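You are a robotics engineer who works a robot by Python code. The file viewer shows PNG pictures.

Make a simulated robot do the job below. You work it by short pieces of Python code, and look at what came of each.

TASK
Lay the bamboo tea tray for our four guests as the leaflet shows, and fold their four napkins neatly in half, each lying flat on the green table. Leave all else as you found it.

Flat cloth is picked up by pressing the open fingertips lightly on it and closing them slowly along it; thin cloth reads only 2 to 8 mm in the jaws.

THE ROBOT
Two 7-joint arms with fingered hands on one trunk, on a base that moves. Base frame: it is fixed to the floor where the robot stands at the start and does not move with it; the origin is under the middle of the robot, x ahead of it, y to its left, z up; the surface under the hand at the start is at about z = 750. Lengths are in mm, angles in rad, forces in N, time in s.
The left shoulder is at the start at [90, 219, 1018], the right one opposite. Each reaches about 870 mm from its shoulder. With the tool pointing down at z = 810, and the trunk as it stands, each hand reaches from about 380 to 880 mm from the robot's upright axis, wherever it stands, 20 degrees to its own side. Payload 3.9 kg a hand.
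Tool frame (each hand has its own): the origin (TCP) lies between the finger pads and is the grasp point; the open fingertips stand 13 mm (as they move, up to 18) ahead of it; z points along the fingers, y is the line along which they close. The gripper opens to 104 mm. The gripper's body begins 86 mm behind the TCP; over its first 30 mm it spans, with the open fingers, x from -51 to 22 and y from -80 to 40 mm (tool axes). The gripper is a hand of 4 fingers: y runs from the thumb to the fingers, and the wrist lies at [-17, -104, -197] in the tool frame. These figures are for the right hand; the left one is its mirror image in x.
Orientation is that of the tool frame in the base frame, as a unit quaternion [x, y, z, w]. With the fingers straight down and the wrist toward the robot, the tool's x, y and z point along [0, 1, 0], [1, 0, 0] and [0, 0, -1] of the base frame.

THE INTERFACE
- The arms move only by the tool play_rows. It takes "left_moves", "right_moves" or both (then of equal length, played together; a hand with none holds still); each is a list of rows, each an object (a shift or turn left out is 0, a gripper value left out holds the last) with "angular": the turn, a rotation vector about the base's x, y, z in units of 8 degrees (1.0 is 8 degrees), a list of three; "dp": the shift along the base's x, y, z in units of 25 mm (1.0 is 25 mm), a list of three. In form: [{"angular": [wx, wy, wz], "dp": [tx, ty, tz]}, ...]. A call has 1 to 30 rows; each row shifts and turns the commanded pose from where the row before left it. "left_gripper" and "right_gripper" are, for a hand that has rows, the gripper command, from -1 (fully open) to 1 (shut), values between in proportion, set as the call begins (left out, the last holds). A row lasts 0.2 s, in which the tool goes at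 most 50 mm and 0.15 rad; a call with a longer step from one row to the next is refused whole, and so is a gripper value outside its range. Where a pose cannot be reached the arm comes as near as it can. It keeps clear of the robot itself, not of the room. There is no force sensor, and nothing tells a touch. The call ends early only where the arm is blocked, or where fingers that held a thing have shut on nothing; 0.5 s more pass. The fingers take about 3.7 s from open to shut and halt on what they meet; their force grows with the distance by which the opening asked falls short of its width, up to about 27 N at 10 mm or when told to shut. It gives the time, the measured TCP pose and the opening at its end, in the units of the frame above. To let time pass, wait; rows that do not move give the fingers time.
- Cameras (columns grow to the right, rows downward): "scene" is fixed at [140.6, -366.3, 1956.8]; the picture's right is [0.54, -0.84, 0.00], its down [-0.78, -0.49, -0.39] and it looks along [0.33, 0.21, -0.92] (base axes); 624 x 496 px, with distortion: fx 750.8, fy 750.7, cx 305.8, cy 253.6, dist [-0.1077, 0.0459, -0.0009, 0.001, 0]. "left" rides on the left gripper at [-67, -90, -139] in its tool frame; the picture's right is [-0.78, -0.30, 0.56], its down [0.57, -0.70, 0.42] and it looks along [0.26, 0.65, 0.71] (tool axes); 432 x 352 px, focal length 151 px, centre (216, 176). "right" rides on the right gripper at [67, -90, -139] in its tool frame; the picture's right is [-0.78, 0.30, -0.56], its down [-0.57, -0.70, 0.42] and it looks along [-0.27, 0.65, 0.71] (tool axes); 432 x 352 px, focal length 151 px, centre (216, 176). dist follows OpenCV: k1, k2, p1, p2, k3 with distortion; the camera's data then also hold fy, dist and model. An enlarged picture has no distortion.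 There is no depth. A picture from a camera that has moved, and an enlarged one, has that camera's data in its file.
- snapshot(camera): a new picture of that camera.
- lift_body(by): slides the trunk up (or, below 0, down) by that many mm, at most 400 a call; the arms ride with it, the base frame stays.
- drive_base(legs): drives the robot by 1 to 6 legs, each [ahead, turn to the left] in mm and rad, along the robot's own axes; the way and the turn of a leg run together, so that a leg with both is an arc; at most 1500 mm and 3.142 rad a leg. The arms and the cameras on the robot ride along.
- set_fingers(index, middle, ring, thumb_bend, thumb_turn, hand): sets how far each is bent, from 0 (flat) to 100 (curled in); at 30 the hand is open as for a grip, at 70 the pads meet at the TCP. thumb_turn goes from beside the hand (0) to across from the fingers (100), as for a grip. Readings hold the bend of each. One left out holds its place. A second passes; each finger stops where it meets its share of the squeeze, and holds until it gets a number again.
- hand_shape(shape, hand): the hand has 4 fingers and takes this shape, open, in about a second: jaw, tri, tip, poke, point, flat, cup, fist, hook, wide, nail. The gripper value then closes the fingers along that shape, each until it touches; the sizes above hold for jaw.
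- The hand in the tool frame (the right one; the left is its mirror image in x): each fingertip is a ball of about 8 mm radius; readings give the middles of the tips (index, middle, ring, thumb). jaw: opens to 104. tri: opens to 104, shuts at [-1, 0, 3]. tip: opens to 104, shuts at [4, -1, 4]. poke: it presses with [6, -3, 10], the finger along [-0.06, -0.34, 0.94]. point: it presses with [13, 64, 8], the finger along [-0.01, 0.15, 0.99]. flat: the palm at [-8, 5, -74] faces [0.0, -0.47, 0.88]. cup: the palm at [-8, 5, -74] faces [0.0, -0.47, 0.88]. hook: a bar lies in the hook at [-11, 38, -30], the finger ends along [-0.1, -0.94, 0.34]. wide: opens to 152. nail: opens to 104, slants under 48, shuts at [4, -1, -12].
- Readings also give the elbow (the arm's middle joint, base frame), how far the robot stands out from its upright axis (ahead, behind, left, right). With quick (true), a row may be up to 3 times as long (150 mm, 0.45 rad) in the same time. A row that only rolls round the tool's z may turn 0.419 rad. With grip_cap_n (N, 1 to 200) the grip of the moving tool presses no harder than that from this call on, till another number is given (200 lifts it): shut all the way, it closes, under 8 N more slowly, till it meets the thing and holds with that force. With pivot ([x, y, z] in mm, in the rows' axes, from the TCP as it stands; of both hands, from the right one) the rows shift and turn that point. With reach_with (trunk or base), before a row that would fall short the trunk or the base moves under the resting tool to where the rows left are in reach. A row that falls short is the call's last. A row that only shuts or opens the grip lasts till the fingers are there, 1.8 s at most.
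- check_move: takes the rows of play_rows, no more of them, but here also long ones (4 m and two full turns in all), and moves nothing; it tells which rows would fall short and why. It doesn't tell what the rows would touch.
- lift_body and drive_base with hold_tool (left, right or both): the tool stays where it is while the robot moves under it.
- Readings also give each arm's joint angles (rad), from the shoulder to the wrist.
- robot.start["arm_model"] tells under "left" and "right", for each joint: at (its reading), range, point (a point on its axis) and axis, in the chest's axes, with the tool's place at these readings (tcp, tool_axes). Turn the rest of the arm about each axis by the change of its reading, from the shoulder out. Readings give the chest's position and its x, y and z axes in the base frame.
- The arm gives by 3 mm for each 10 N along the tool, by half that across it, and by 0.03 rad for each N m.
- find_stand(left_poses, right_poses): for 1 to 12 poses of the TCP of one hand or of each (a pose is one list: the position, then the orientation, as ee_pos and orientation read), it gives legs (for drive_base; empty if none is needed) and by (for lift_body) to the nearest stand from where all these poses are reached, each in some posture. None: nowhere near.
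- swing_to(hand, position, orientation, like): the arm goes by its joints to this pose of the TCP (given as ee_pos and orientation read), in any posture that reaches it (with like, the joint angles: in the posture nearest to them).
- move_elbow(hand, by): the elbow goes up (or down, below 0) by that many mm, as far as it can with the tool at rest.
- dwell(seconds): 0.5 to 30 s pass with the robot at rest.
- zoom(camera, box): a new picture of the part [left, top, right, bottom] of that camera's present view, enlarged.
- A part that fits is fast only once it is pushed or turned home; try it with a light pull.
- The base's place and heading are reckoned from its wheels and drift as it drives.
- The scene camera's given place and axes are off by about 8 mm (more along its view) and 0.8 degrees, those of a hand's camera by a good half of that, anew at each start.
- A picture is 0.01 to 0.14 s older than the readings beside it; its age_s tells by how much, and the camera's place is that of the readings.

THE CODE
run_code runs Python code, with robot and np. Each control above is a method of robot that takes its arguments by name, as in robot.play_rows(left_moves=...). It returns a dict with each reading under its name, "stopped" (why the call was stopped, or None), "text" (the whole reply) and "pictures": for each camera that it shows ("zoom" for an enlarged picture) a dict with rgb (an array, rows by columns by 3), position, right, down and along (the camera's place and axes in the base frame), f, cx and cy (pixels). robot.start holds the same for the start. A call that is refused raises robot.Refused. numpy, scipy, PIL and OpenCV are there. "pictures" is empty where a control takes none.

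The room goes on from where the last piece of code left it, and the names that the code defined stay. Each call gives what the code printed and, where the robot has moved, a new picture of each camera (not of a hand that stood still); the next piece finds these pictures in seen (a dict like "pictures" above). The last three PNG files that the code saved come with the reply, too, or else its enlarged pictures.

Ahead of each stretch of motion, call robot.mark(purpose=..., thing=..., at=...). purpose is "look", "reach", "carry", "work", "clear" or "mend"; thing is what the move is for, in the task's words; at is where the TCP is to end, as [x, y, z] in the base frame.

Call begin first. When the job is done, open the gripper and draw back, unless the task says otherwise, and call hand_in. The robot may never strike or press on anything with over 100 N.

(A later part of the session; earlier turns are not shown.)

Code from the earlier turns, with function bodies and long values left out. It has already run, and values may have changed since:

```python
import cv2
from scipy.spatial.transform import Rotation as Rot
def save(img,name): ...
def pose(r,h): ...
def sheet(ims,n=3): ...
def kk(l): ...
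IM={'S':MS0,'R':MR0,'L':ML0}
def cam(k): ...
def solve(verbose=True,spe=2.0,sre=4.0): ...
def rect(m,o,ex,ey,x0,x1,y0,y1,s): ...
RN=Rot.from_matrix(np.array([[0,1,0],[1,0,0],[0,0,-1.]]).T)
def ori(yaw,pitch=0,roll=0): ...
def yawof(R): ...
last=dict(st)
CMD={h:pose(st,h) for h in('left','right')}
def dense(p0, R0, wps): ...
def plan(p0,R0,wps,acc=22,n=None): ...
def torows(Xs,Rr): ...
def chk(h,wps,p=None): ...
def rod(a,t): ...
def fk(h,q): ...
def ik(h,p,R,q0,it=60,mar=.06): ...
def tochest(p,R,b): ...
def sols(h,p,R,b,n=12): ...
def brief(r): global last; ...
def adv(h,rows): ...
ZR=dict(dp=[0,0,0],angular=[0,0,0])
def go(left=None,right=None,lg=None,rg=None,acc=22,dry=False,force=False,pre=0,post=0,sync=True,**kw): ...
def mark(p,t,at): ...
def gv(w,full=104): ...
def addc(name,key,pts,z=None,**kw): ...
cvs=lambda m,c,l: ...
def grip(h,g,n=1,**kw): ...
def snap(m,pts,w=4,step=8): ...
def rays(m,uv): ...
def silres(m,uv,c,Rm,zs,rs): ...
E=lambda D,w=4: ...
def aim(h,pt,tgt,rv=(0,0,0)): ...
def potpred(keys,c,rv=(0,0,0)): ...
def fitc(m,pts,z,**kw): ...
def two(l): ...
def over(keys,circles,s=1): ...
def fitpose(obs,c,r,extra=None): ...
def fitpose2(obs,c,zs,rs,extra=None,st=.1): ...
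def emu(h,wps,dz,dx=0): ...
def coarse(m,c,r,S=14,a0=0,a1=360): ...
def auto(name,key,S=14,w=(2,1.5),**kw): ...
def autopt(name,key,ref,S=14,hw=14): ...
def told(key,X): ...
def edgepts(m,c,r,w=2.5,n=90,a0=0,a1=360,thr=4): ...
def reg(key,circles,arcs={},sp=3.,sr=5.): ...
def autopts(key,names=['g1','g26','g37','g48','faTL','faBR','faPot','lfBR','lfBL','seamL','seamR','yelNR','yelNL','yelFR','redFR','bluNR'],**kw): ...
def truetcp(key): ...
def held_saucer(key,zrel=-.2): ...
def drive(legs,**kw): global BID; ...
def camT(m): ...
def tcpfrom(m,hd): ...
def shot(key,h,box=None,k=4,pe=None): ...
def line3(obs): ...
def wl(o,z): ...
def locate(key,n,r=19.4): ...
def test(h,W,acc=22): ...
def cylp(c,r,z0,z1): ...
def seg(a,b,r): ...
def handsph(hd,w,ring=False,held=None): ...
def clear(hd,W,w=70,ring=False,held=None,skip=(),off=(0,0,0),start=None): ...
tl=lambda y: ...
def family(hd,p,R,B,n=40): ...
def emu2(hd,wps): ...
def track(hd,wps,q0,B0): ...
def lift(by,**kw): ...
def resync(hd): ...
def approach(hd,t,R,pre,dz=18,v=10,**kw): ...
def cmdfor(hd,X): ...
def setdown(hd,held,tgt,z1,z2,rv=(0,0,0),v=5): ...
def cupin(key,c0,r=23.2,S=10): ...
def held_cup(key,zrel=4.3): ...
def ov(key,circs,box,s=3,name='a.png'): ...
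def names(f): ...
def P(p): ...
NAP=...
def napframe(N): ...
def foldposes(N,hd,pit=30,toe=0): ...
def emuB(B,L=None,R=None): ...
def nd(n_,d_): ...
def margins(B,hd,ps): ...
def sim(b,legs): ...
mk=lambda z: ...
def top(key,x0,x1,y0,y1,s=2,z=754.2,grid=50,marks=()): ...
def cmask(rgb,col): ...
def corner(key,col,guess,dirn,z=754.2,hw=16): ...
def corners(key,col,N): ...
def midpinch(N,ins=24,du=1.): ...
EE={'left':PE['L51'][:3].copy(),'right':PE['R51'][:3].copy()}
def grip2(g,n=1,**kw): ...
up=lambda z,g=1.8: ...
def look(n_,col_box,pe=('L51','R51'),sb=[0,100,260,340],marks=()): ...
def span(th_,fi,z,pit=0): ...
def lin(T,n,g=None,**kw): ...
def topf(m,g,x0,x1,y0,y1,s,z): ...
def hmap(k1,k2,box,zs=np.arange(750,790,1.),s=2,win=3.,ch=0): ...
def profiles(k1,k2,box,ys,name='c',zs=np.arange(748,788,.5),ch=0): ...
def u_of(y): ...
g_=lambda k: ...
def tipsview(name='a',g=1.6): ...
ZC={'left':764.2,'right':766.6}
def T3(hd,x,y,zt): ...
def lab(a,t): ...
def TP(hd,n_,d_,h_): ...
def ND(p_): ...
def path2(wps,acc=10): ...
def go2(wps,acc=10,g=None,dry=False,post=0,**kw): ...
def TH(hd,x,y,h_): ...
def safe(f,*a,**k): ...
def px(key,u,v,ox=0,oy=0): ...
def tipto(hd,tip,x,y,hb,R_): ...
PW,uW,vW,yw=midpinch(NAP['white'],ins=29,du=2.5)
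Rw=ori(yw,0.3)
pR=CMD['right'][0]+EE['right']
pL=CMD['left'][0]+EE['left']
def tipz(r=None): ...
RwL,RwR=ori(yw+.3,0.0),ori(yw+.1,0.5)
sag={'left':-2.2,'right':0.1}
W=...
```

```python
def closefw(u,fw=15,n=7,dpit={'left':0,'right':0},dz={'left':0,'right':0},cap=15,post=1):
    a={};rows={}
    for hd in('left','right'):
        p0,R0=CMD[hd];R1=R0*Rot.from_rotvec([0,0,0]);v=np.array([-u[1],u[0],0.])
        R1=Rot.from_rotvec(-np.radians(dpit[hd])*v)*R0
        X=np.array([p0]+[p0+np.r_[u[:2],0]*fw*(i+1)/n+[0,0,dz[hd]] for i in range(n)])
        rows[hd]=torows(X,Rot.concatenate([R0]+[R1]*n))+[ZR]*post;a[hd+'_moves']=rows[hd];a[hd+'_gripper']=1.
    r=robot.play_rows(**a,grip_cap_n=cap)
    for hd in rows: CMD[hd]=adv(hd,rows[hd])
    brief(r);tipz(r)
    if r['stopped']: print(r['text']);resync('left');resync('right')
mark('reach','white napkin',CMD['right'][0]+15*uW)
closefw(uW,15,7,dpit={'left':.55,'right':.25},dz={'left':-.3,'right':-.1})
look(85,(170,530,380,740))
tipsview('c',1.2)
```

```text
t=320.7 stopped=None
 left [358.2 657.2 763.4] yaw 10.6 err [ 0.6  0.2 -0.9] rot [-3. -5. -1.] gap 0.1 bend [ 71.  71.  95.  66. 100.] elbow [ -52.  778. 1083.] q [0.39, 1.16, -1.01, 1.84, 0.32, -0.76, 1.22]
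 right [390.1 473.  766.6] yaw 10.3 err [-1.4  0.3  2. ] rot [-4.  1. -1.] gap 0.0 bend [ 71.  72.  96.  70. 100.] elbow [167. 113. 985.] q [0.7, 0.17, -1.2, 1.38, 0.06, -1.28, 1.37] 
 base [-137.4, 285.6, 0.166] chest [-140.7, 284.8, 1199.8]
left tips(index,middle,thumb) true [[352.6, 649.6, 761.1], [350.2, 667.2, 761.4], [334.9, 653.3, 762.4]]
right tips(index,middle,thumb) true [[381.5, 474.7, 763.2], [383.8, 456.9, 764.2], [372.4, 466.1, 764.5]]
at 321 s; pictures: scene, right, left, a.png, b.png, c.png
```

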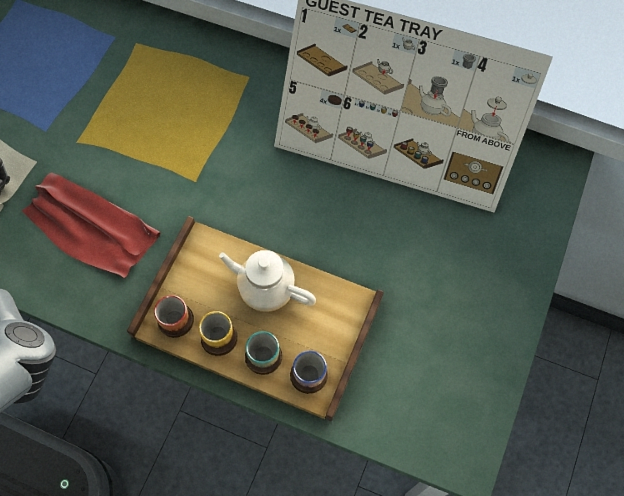

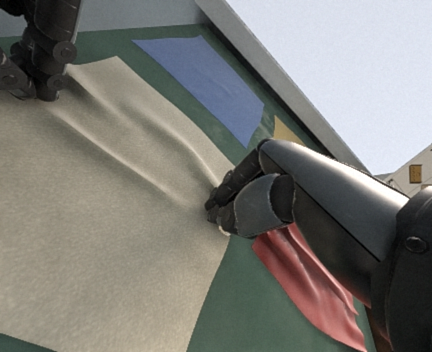

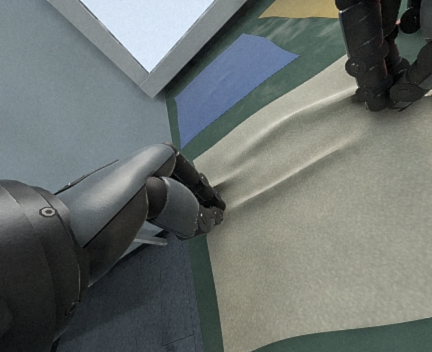

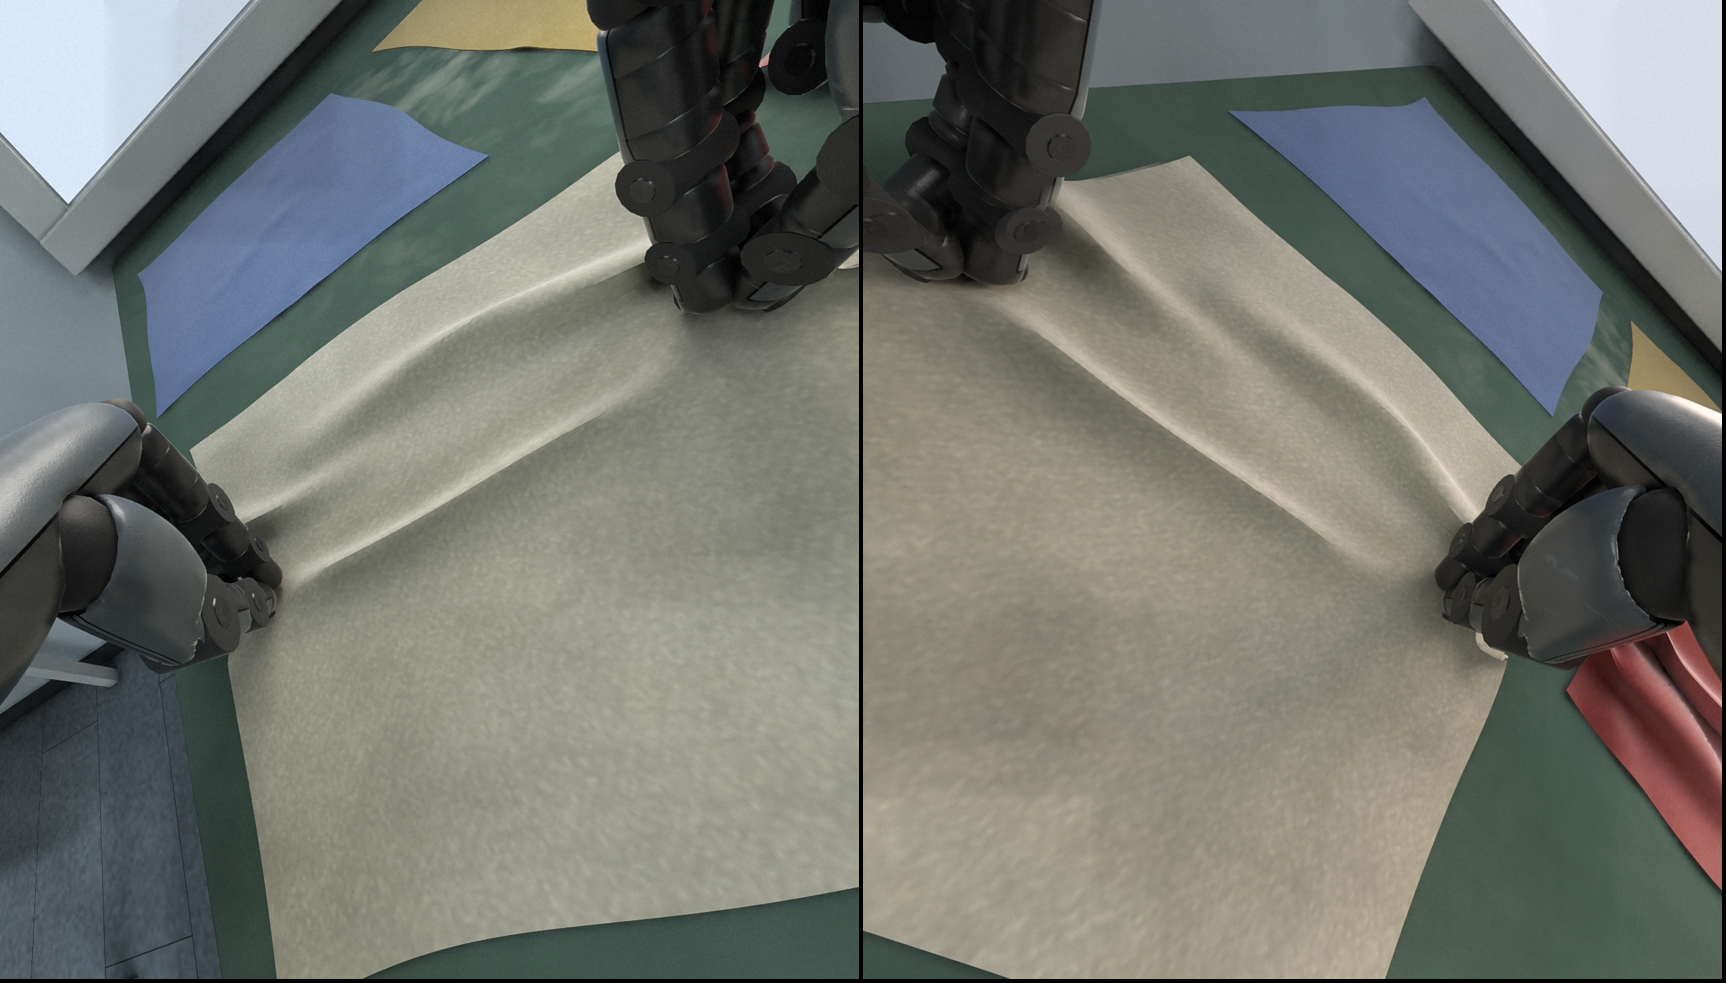

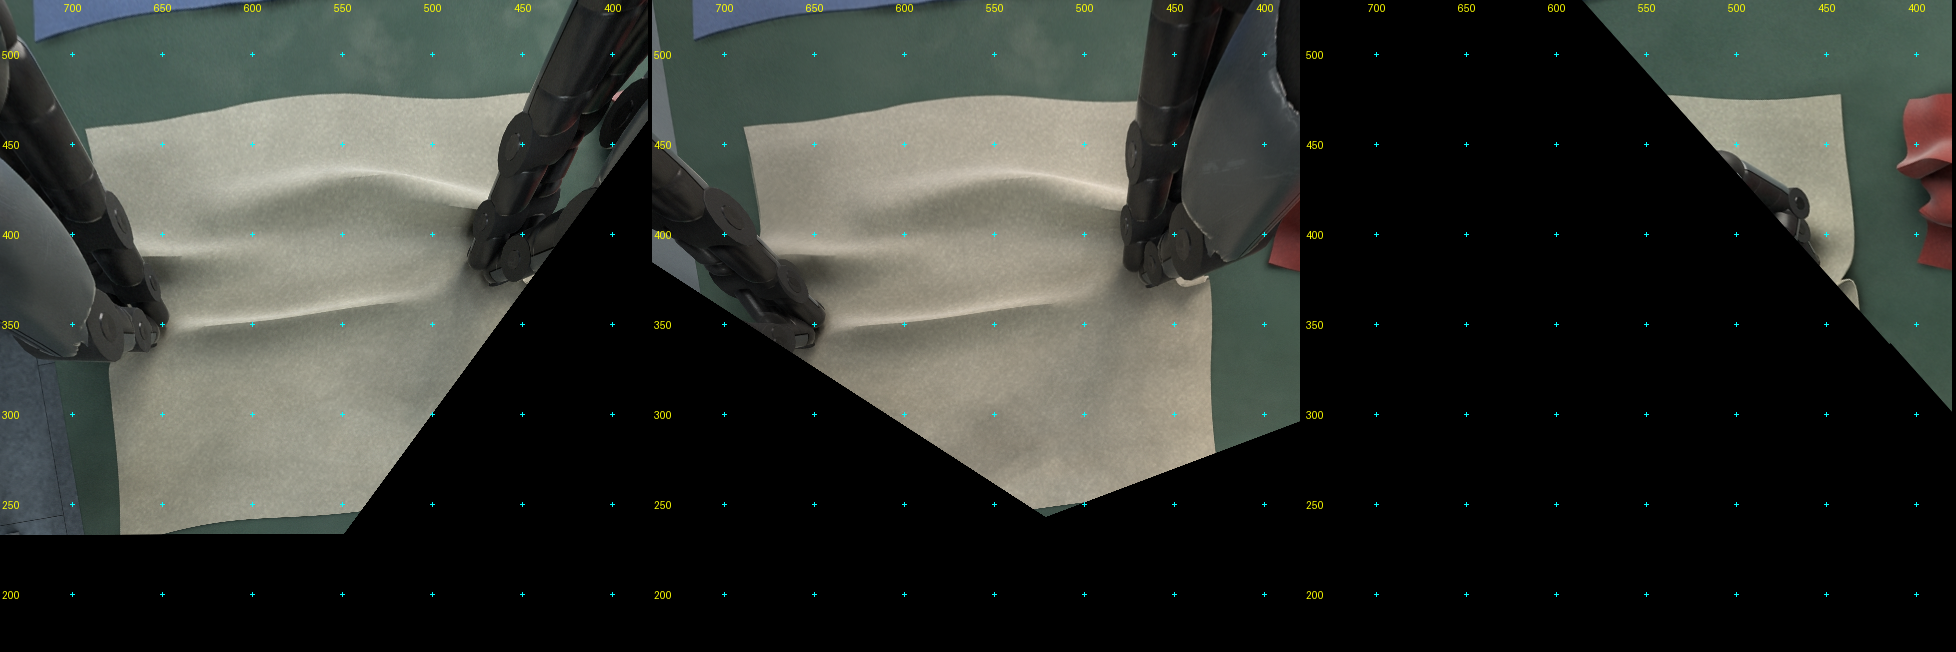

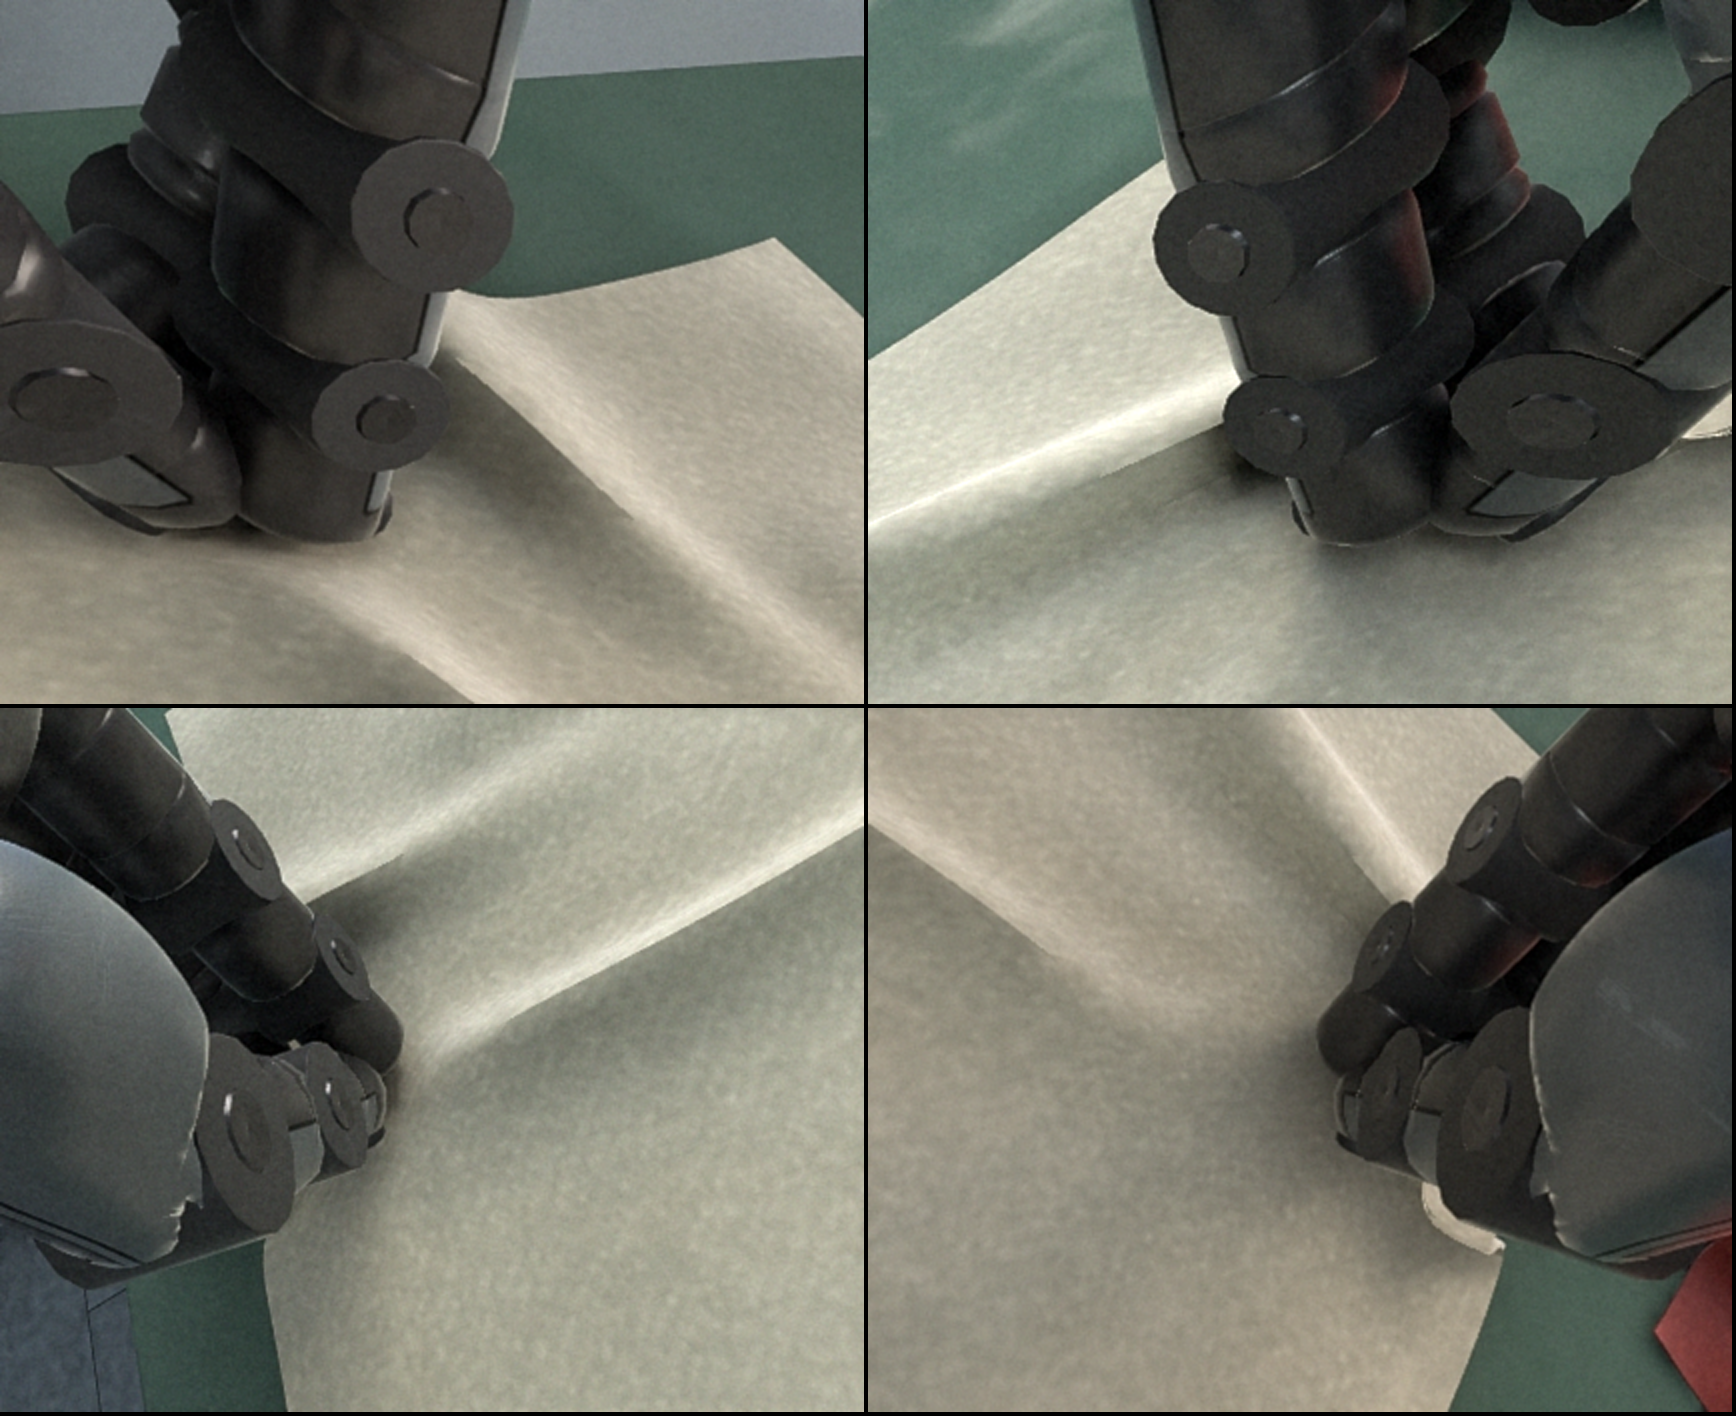

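```python
def flow(k0,k1,pts,box,s=3,hp=9,sr=40,angs=np.arange(-12,12.1,2)):
    def prep(k):
        a=top(k,*box,s,grid=0).astype(np.float32).mean(2);m=a>8
        return (cv2.GaussianBlur(a,(0,0),1.2)-cv2.GaussianBlur(a,(0,0),6))*m,m
    A,ma=prep(k0);B,mb=prep(k1);out=[]
    for x,y in pts:
        u,v=(box[3]-y)*s,(box[1]-x)*s;best=(-1,)
        h=hp*s;ui,vi=int(round(u)),int(round(v))
        if ui-h<0 or vi-h<0 or ui+h>=A.shape[1] or vi+h>=A.shape[0] or not ma[vi-h:vi+h,ui-h:ui+h].all(): continue
        u0,v0=max(ui-h-sr*s//2,0),max(vi-h-sr*s,0);Sb=B[v0:vi+h+sr*s,u0:ui+h+sr*s//2]
        for an in angs:
            M=cv2.getRotationMatrix2D((u,v),float(an),1);M[:,2]+=[h-u,h-v];T_=cv2.warpAffine(A,M,(2*h+1,2*h+1))
            C=cv2.matchTemplate(Sb,T_,cv2.TM_CCOEFF_NORMED);C[~np.isfinite(C)]=0;j=np.unravel_index(C.argmax(),C.shape)
            if C[j]>best[0]: best=(float(C[j]),box[1]-(v0+j[0]+h)/s,box[3]-(u0+j[1]+h)/s,an)
        out.append((x,y)+best)
    return out
cW=np.array([348,558.3]);box=(170,530,380,740)
for k in 'LR':
    print(k)
    for dv in(95,60,20,-20,-60,-95,-108):
        pts=[cW+du*uW[:2]+dv*vW[:2] for du in(-95,-65,-45,-25,0,25,50,75,105)]
        o=flow(k+'84',k+'85',pts,box,hp=11)
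        print(dv,[(int(round((np.array(a[:2])-cW)@uW[:2])),int(round((np.array(a[3:5])-a[:2])@uW[:2])),int(round((np.array(a[3:5])-a[:2])@vW[:2])),round(a[2],2)) for a in o if a[2]>.42])
```

```text
L
95 [(-95, 25, 6, 0.88), (-65, 25, 3, 0.88), (-45, 24, 2, 0.84), (0, 34, -19, 0.77), (50, -36, -13, 0.55), (75, 36, 14, 0.79), (105, -11, 2, 0.86)]
60 [(-95, -21, 15, 1.0), (-65, 21, 4, 0.81), (-45, 21, 2, 0.82), (-25, 21, 1, 0.62), (25, 10, -5, 0.66), (105, 2, -11, 0.78)]
20 [(-95, 18, 7, 0.86), (-65, 18, 4, 0.83), (-45, 17, 2, 0.76), (-25, 17, 1, 0.73), (25, 5, -5, 0.77), (50, 5, -7, 0.65), (105, -2, -10, 0.8)]
-20 [(-65, 14, 4, 0.85), (-45, 14, 3, 0.75), (-25, 14, 1, 0.7), (25, 3, -5, 0.74), (50, 2, -6, 0.55), (105, -6, -10, 0.69)]
-60 [(-45, -20, -15, 0.91), (-25, 11, 1, 0.64), (25, 2, -5, 0.53), (105, -11, -9, 0.85)]
-95 [(0, -37, -10, 0.59), (75, 19, -8, 0.71)]
-108 [(0, -7, -19, 1.0), (25, -36, -13, 0.66), (75, -8, 3, 0.9), (105, -14, 3, 0.95)]
R
95 [(0, -14, 13, 1.0), (25, -34, 25, 1.0), (75, 0, 1, 0.58), (105, 5, -11, 0.85)]
60 [(-25, -17, 17, 0.93), (25, 10, -5, 0.55), (105, 2, -11, 0.79)]
20 [(-65, -17, 17, 1.0), (-45, 17, 2, 0.83), (-25, 17, 1, 0.67), (25, 5, -5, 0.83), (50, 5, -7, 0.58), (105, -2, -11, 0.79)]
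-20 [(-95, 15, 6, 0.74), (-65, 15, 4, 0.81), (-45, 14, 2, 0.82), (-25, 14, 1, 0.82), (25, 3, -5, 0.81), (50, 2, -6, 0.6), (105, -6, -11, 0.86)]
-60 [(-95, 12, 7, 0.84), (-65, 12, 4, 0.85), (-45, 12, 2, 0.8), (-25, 11, 1, 0.73), (25, 2, -5, 0.6), (105, -11, -10, 0.85)]
-95 [(-95, -18, 9, 0.86), (-65, 9, 5, 0.87), (-45, 9, 4, 0.85), (-25, 9, 2, 0.63), (50, -35, 12, 0.72), (75, -9, 1, 0.93), (105, -6, -2, 0.85)]
-108 [(-95, -19, 8, 0.63), (-65, 8, 5, 0.91), (-45, 8, 4, 0.86), (-25, 28, 14, 0.49), (50, -21, -3, 0.45), (75, 3, -12, 0.65), (105, -7, -2, 0.86)]
at 321 s; pictures: none, as the robot has not moved
```

```python
mark('mend','white napkin',CMD['right'][0]+[0,0,18])
safe(lin,{hd:(CMD[hd][0]+[0,0,18],None) for hd in('left','right')},3)
look(86,(170,530,380,740))
tipsview('c',1.2)
```

```text
t=322.4 stopped=None
 left [358.1 657.5 780.2] yaw 10.6 err [ 0.5  0.5 -2.1] rot [-3. -5. -1.] gap 0.0 bend [ 70.  73. 100.  69. 100.] elbow [ -52.  784. 1097.] q [0.41, 1.2, -1.02, 1.89, 0.35, -0.77, 1.23]
 right [390.8 472.3 782.5] yaw 10.1 err [-0.7 -0.4 -0.1] rot [-6.  3. -4.] gap 0.0 bend [ 71.  72. 100.  70. 100.] elbow [170. 111. 988.] q [0.71, 0.18, -1.18, 1.42, 0.07, -1.32, 1.35] 
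 base [-137.4, 285.6, 0.166] chest [-140.3, 285.1, 1201.1]
left [[-7.0, 1.5, 3.2], [10.9, -1.4, 0.2], [30.6, -4.4, -64.2], [1.6, -7.2, 2.9]]
right [[6.7, 3.0, 3.7], [-11.3, -0.2, 3.0], [-30.0, -4.1, -64.3], [-1.0, -5.0, 1.3]]
at 323 s; pictures: scene, right, left, a.png, b.png, c.png
```

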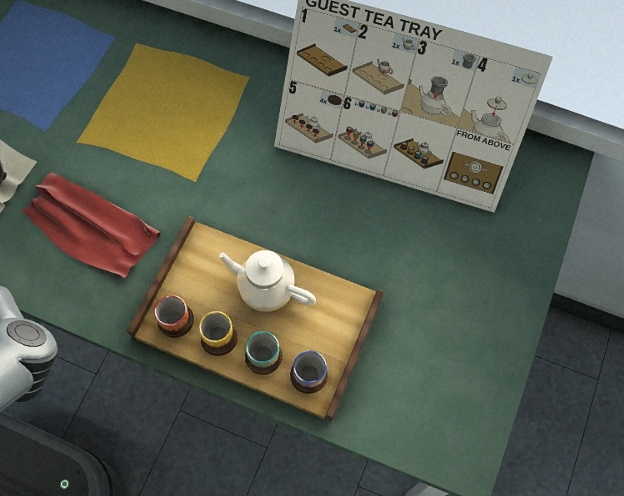

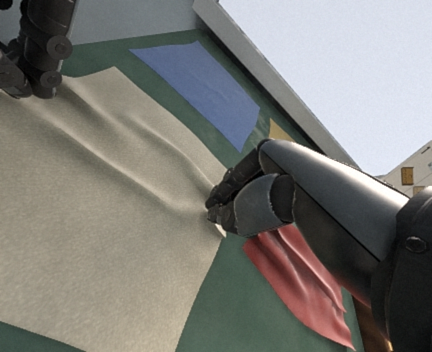

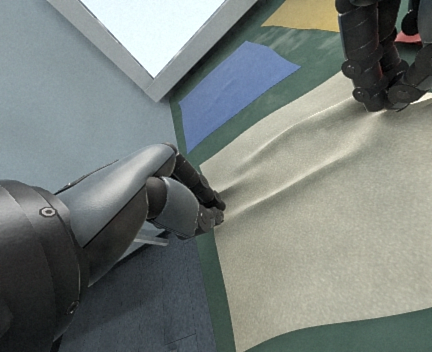

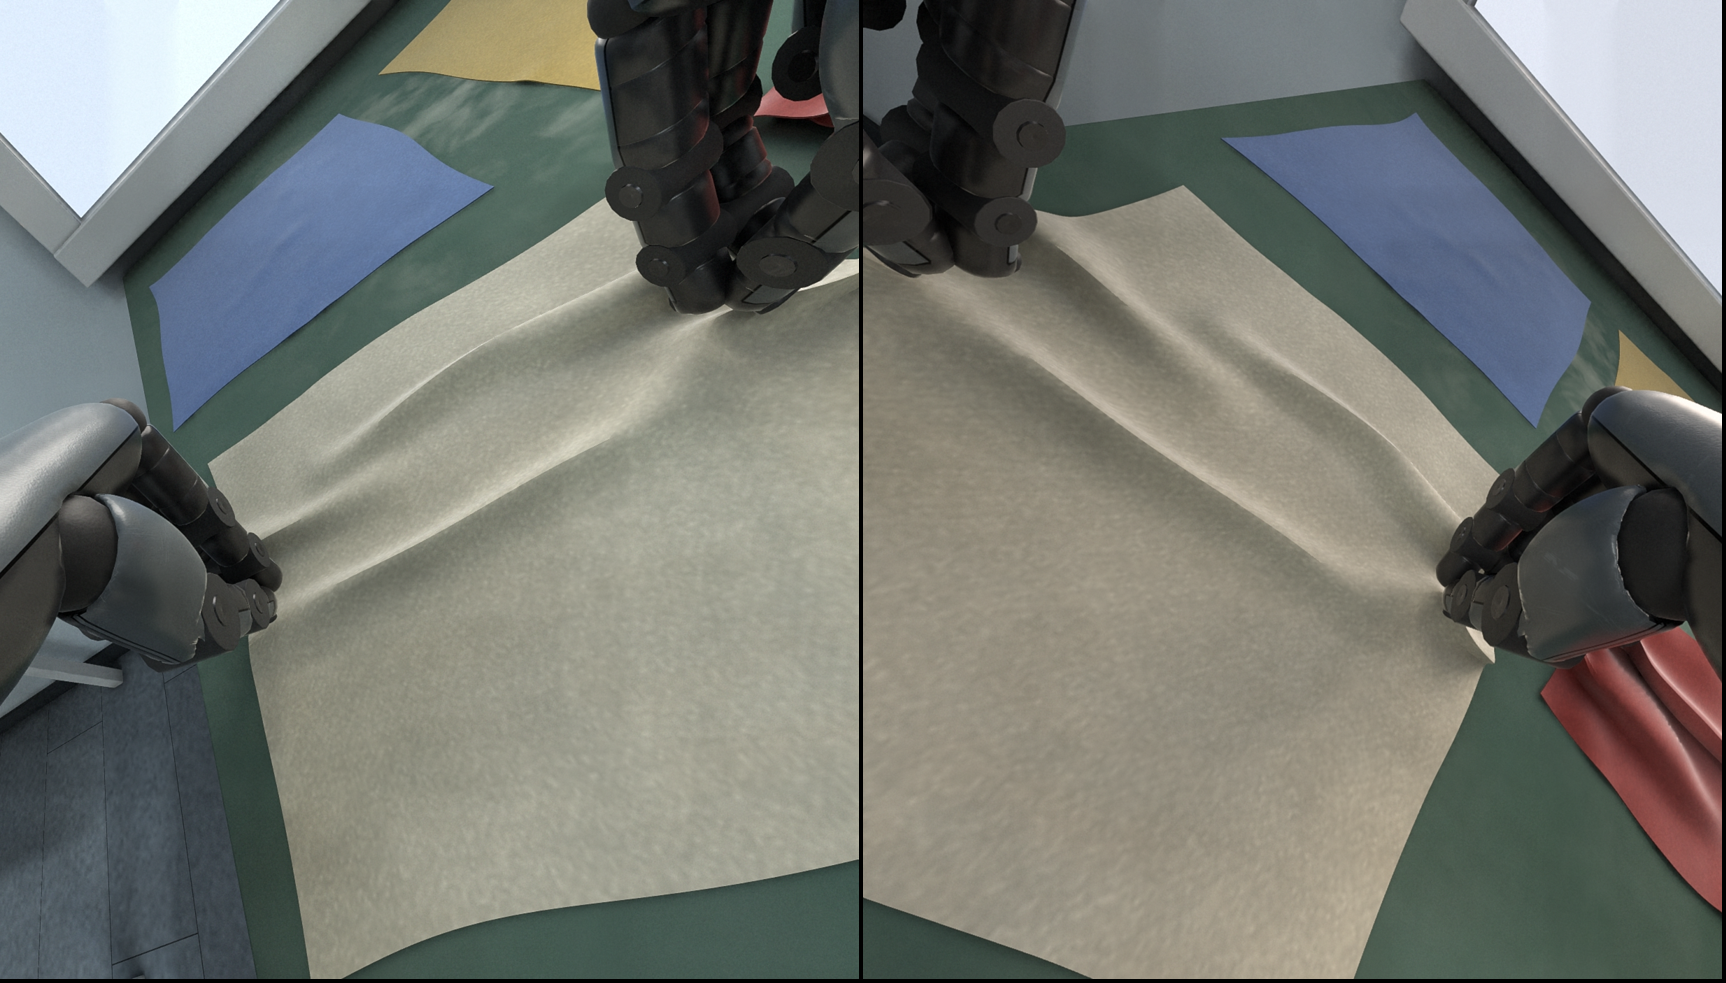

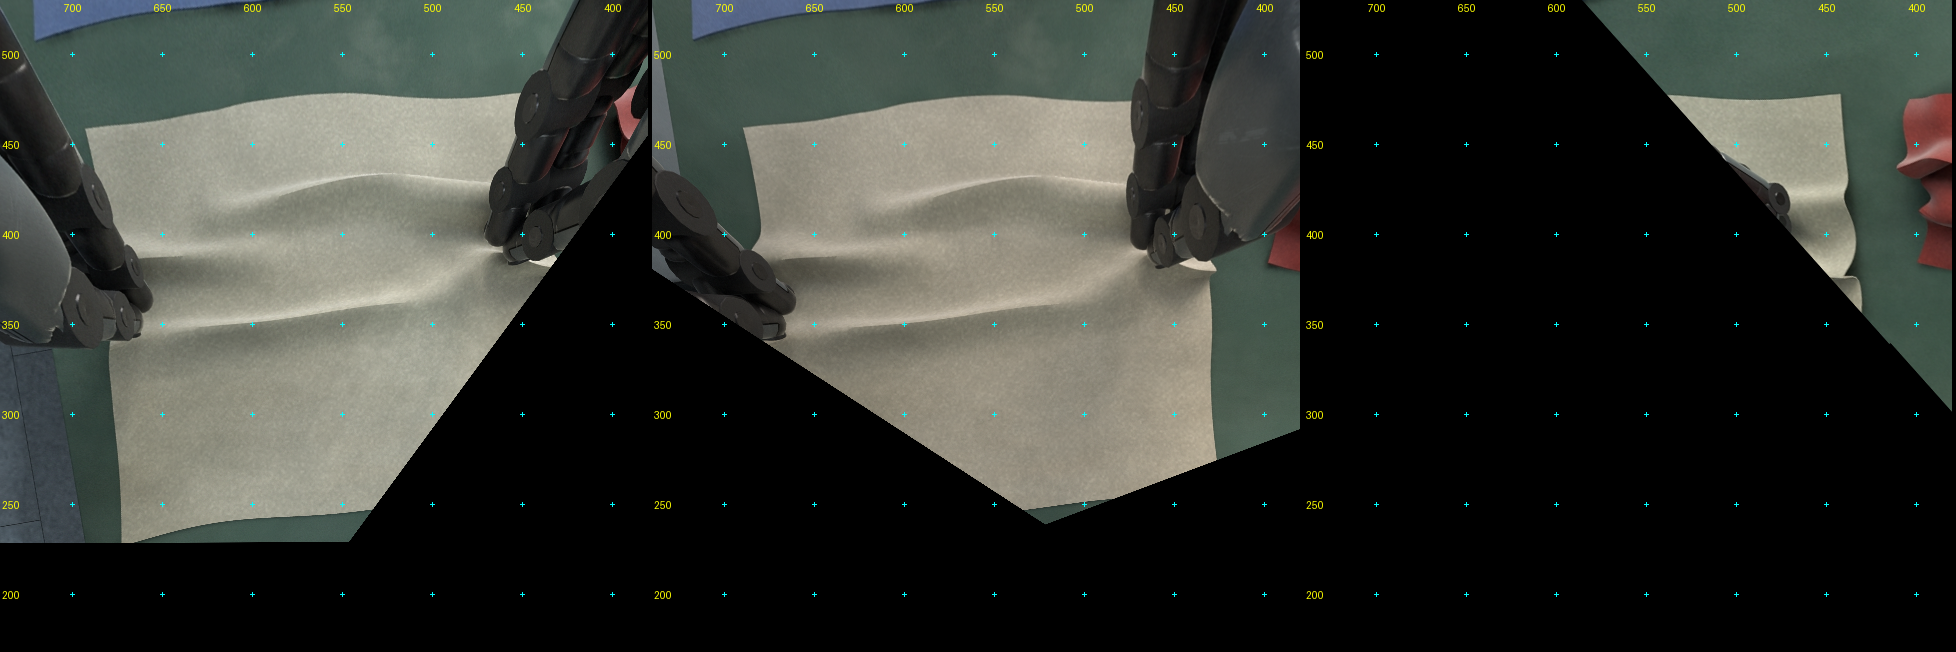

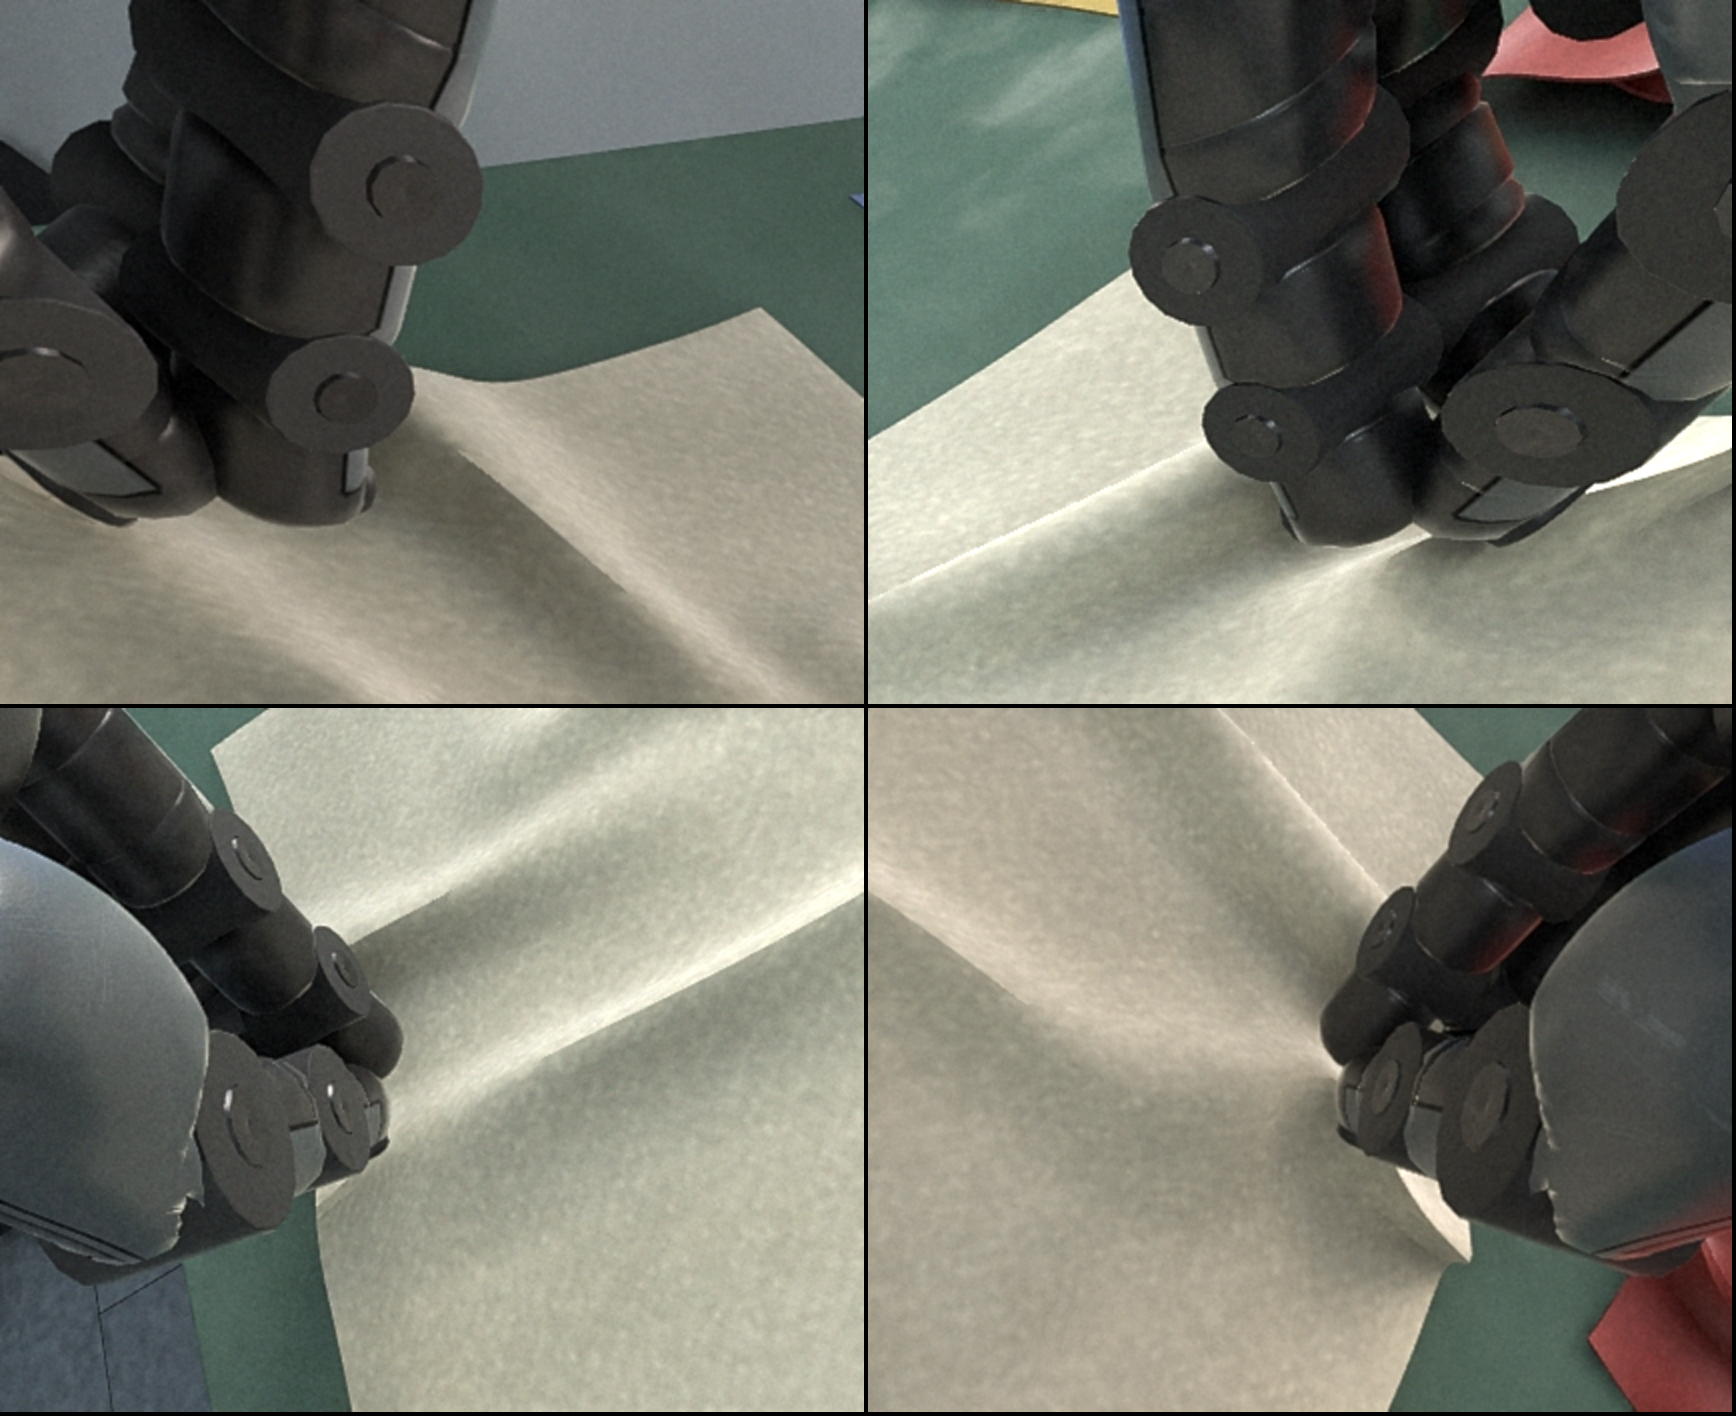

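```python
profiles('L86','R86',(300,450,450,670),[640,620,590,560,530,500,485,475],name='a',zs=np.arange(746,780,.5),ch=1)
```

```text
at 323 s; pictures: a.png
```

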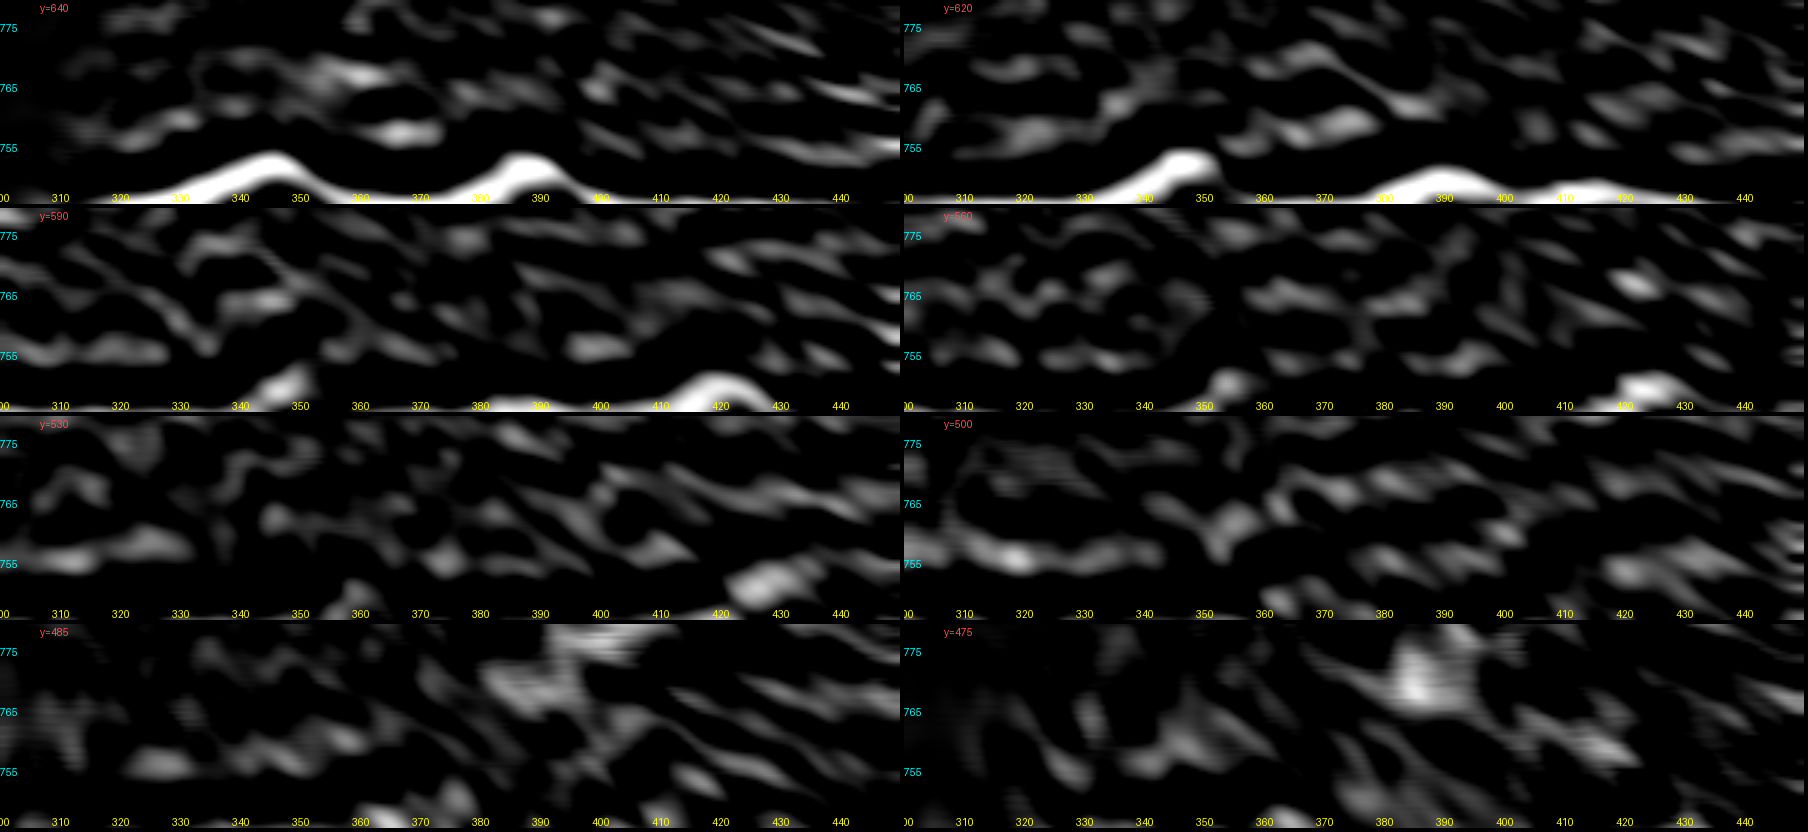

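```python
PW2={'left':cW+20.5*uW[:2]+93*vW[:2],'right':cW+3.5*uW[:2]-97*vW[:2]};print(PW2)
yw2=5.4;uW2=u_of(yw2);RwL,RwR=ori(yw2+.1,0.2),ori(yw2+.1,0.6)
zl,zr=ZC['left']+2.1,ZC['right']-.1
W=[(T3('left',*PW2['left'],zl+16),RwL,T3('right',*PW2['right'],zr+16),RwR,5,3),
   (T3('left',*PW2['left'],zl+4),RwL,T3('right',*PW2['right'],zr+4),RwR,7,0),
   (T3('left',*PW2['left'],zl-1.9),RwL,T3('right',*PW2['right'],zr-1.7),RwR,3.5,0)]
mark('mend','white napkin',W[-1][2])
go2(W,acc=10,g=gv(33));tipz()
look(87,(170,530,380,740))
```

```text
{'left': array([351.6, 653.5]), 'right': array([368.8, 463.5])}
9 rows; hand distance 190.7..191.1 
t=325.0 stopped=None
 left [362.  655.7 763.5] yaw 5.3 err [ 1.   0.7 -0.9] rot [-3. -2. -4.] gap 33.3 bend [ 58.  57.  95.  57. 100.] elbow [ -45.  780. 1092.] q [0.43, 1.18, -1.05, 1.82, 0.38, -0.69, 1.13]
 right [376.7 468.5 765.7] yaw 5.8 err [-1.3 -0.3  0.9] rot [-3. -1.  4.] gap 33.8 bend [ 58.  57.  95.  56. 100.] elbow [161. 113. 981.] q [0.68, 0.16, -1.21, 1.4, 0.02, -1.35, 1.45] 
 base [-137.4, 285.6, 0.166] chest [-140.8, 284.9, 1201.2]
left tips(index,middle,thumb) true [[377.4, 647.7, 760.9], [375.6, 667.5, 761.7], [327.4, 652.1, 761.4]]
right tips(index,middle,thumb) true [[390.8, 474.4, 762.4], [392.2, 454.0, 762.0], [342.2, 460.4, 763.7]]
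at 325 s; pictures: scene, right, left, a.png, b.png
```

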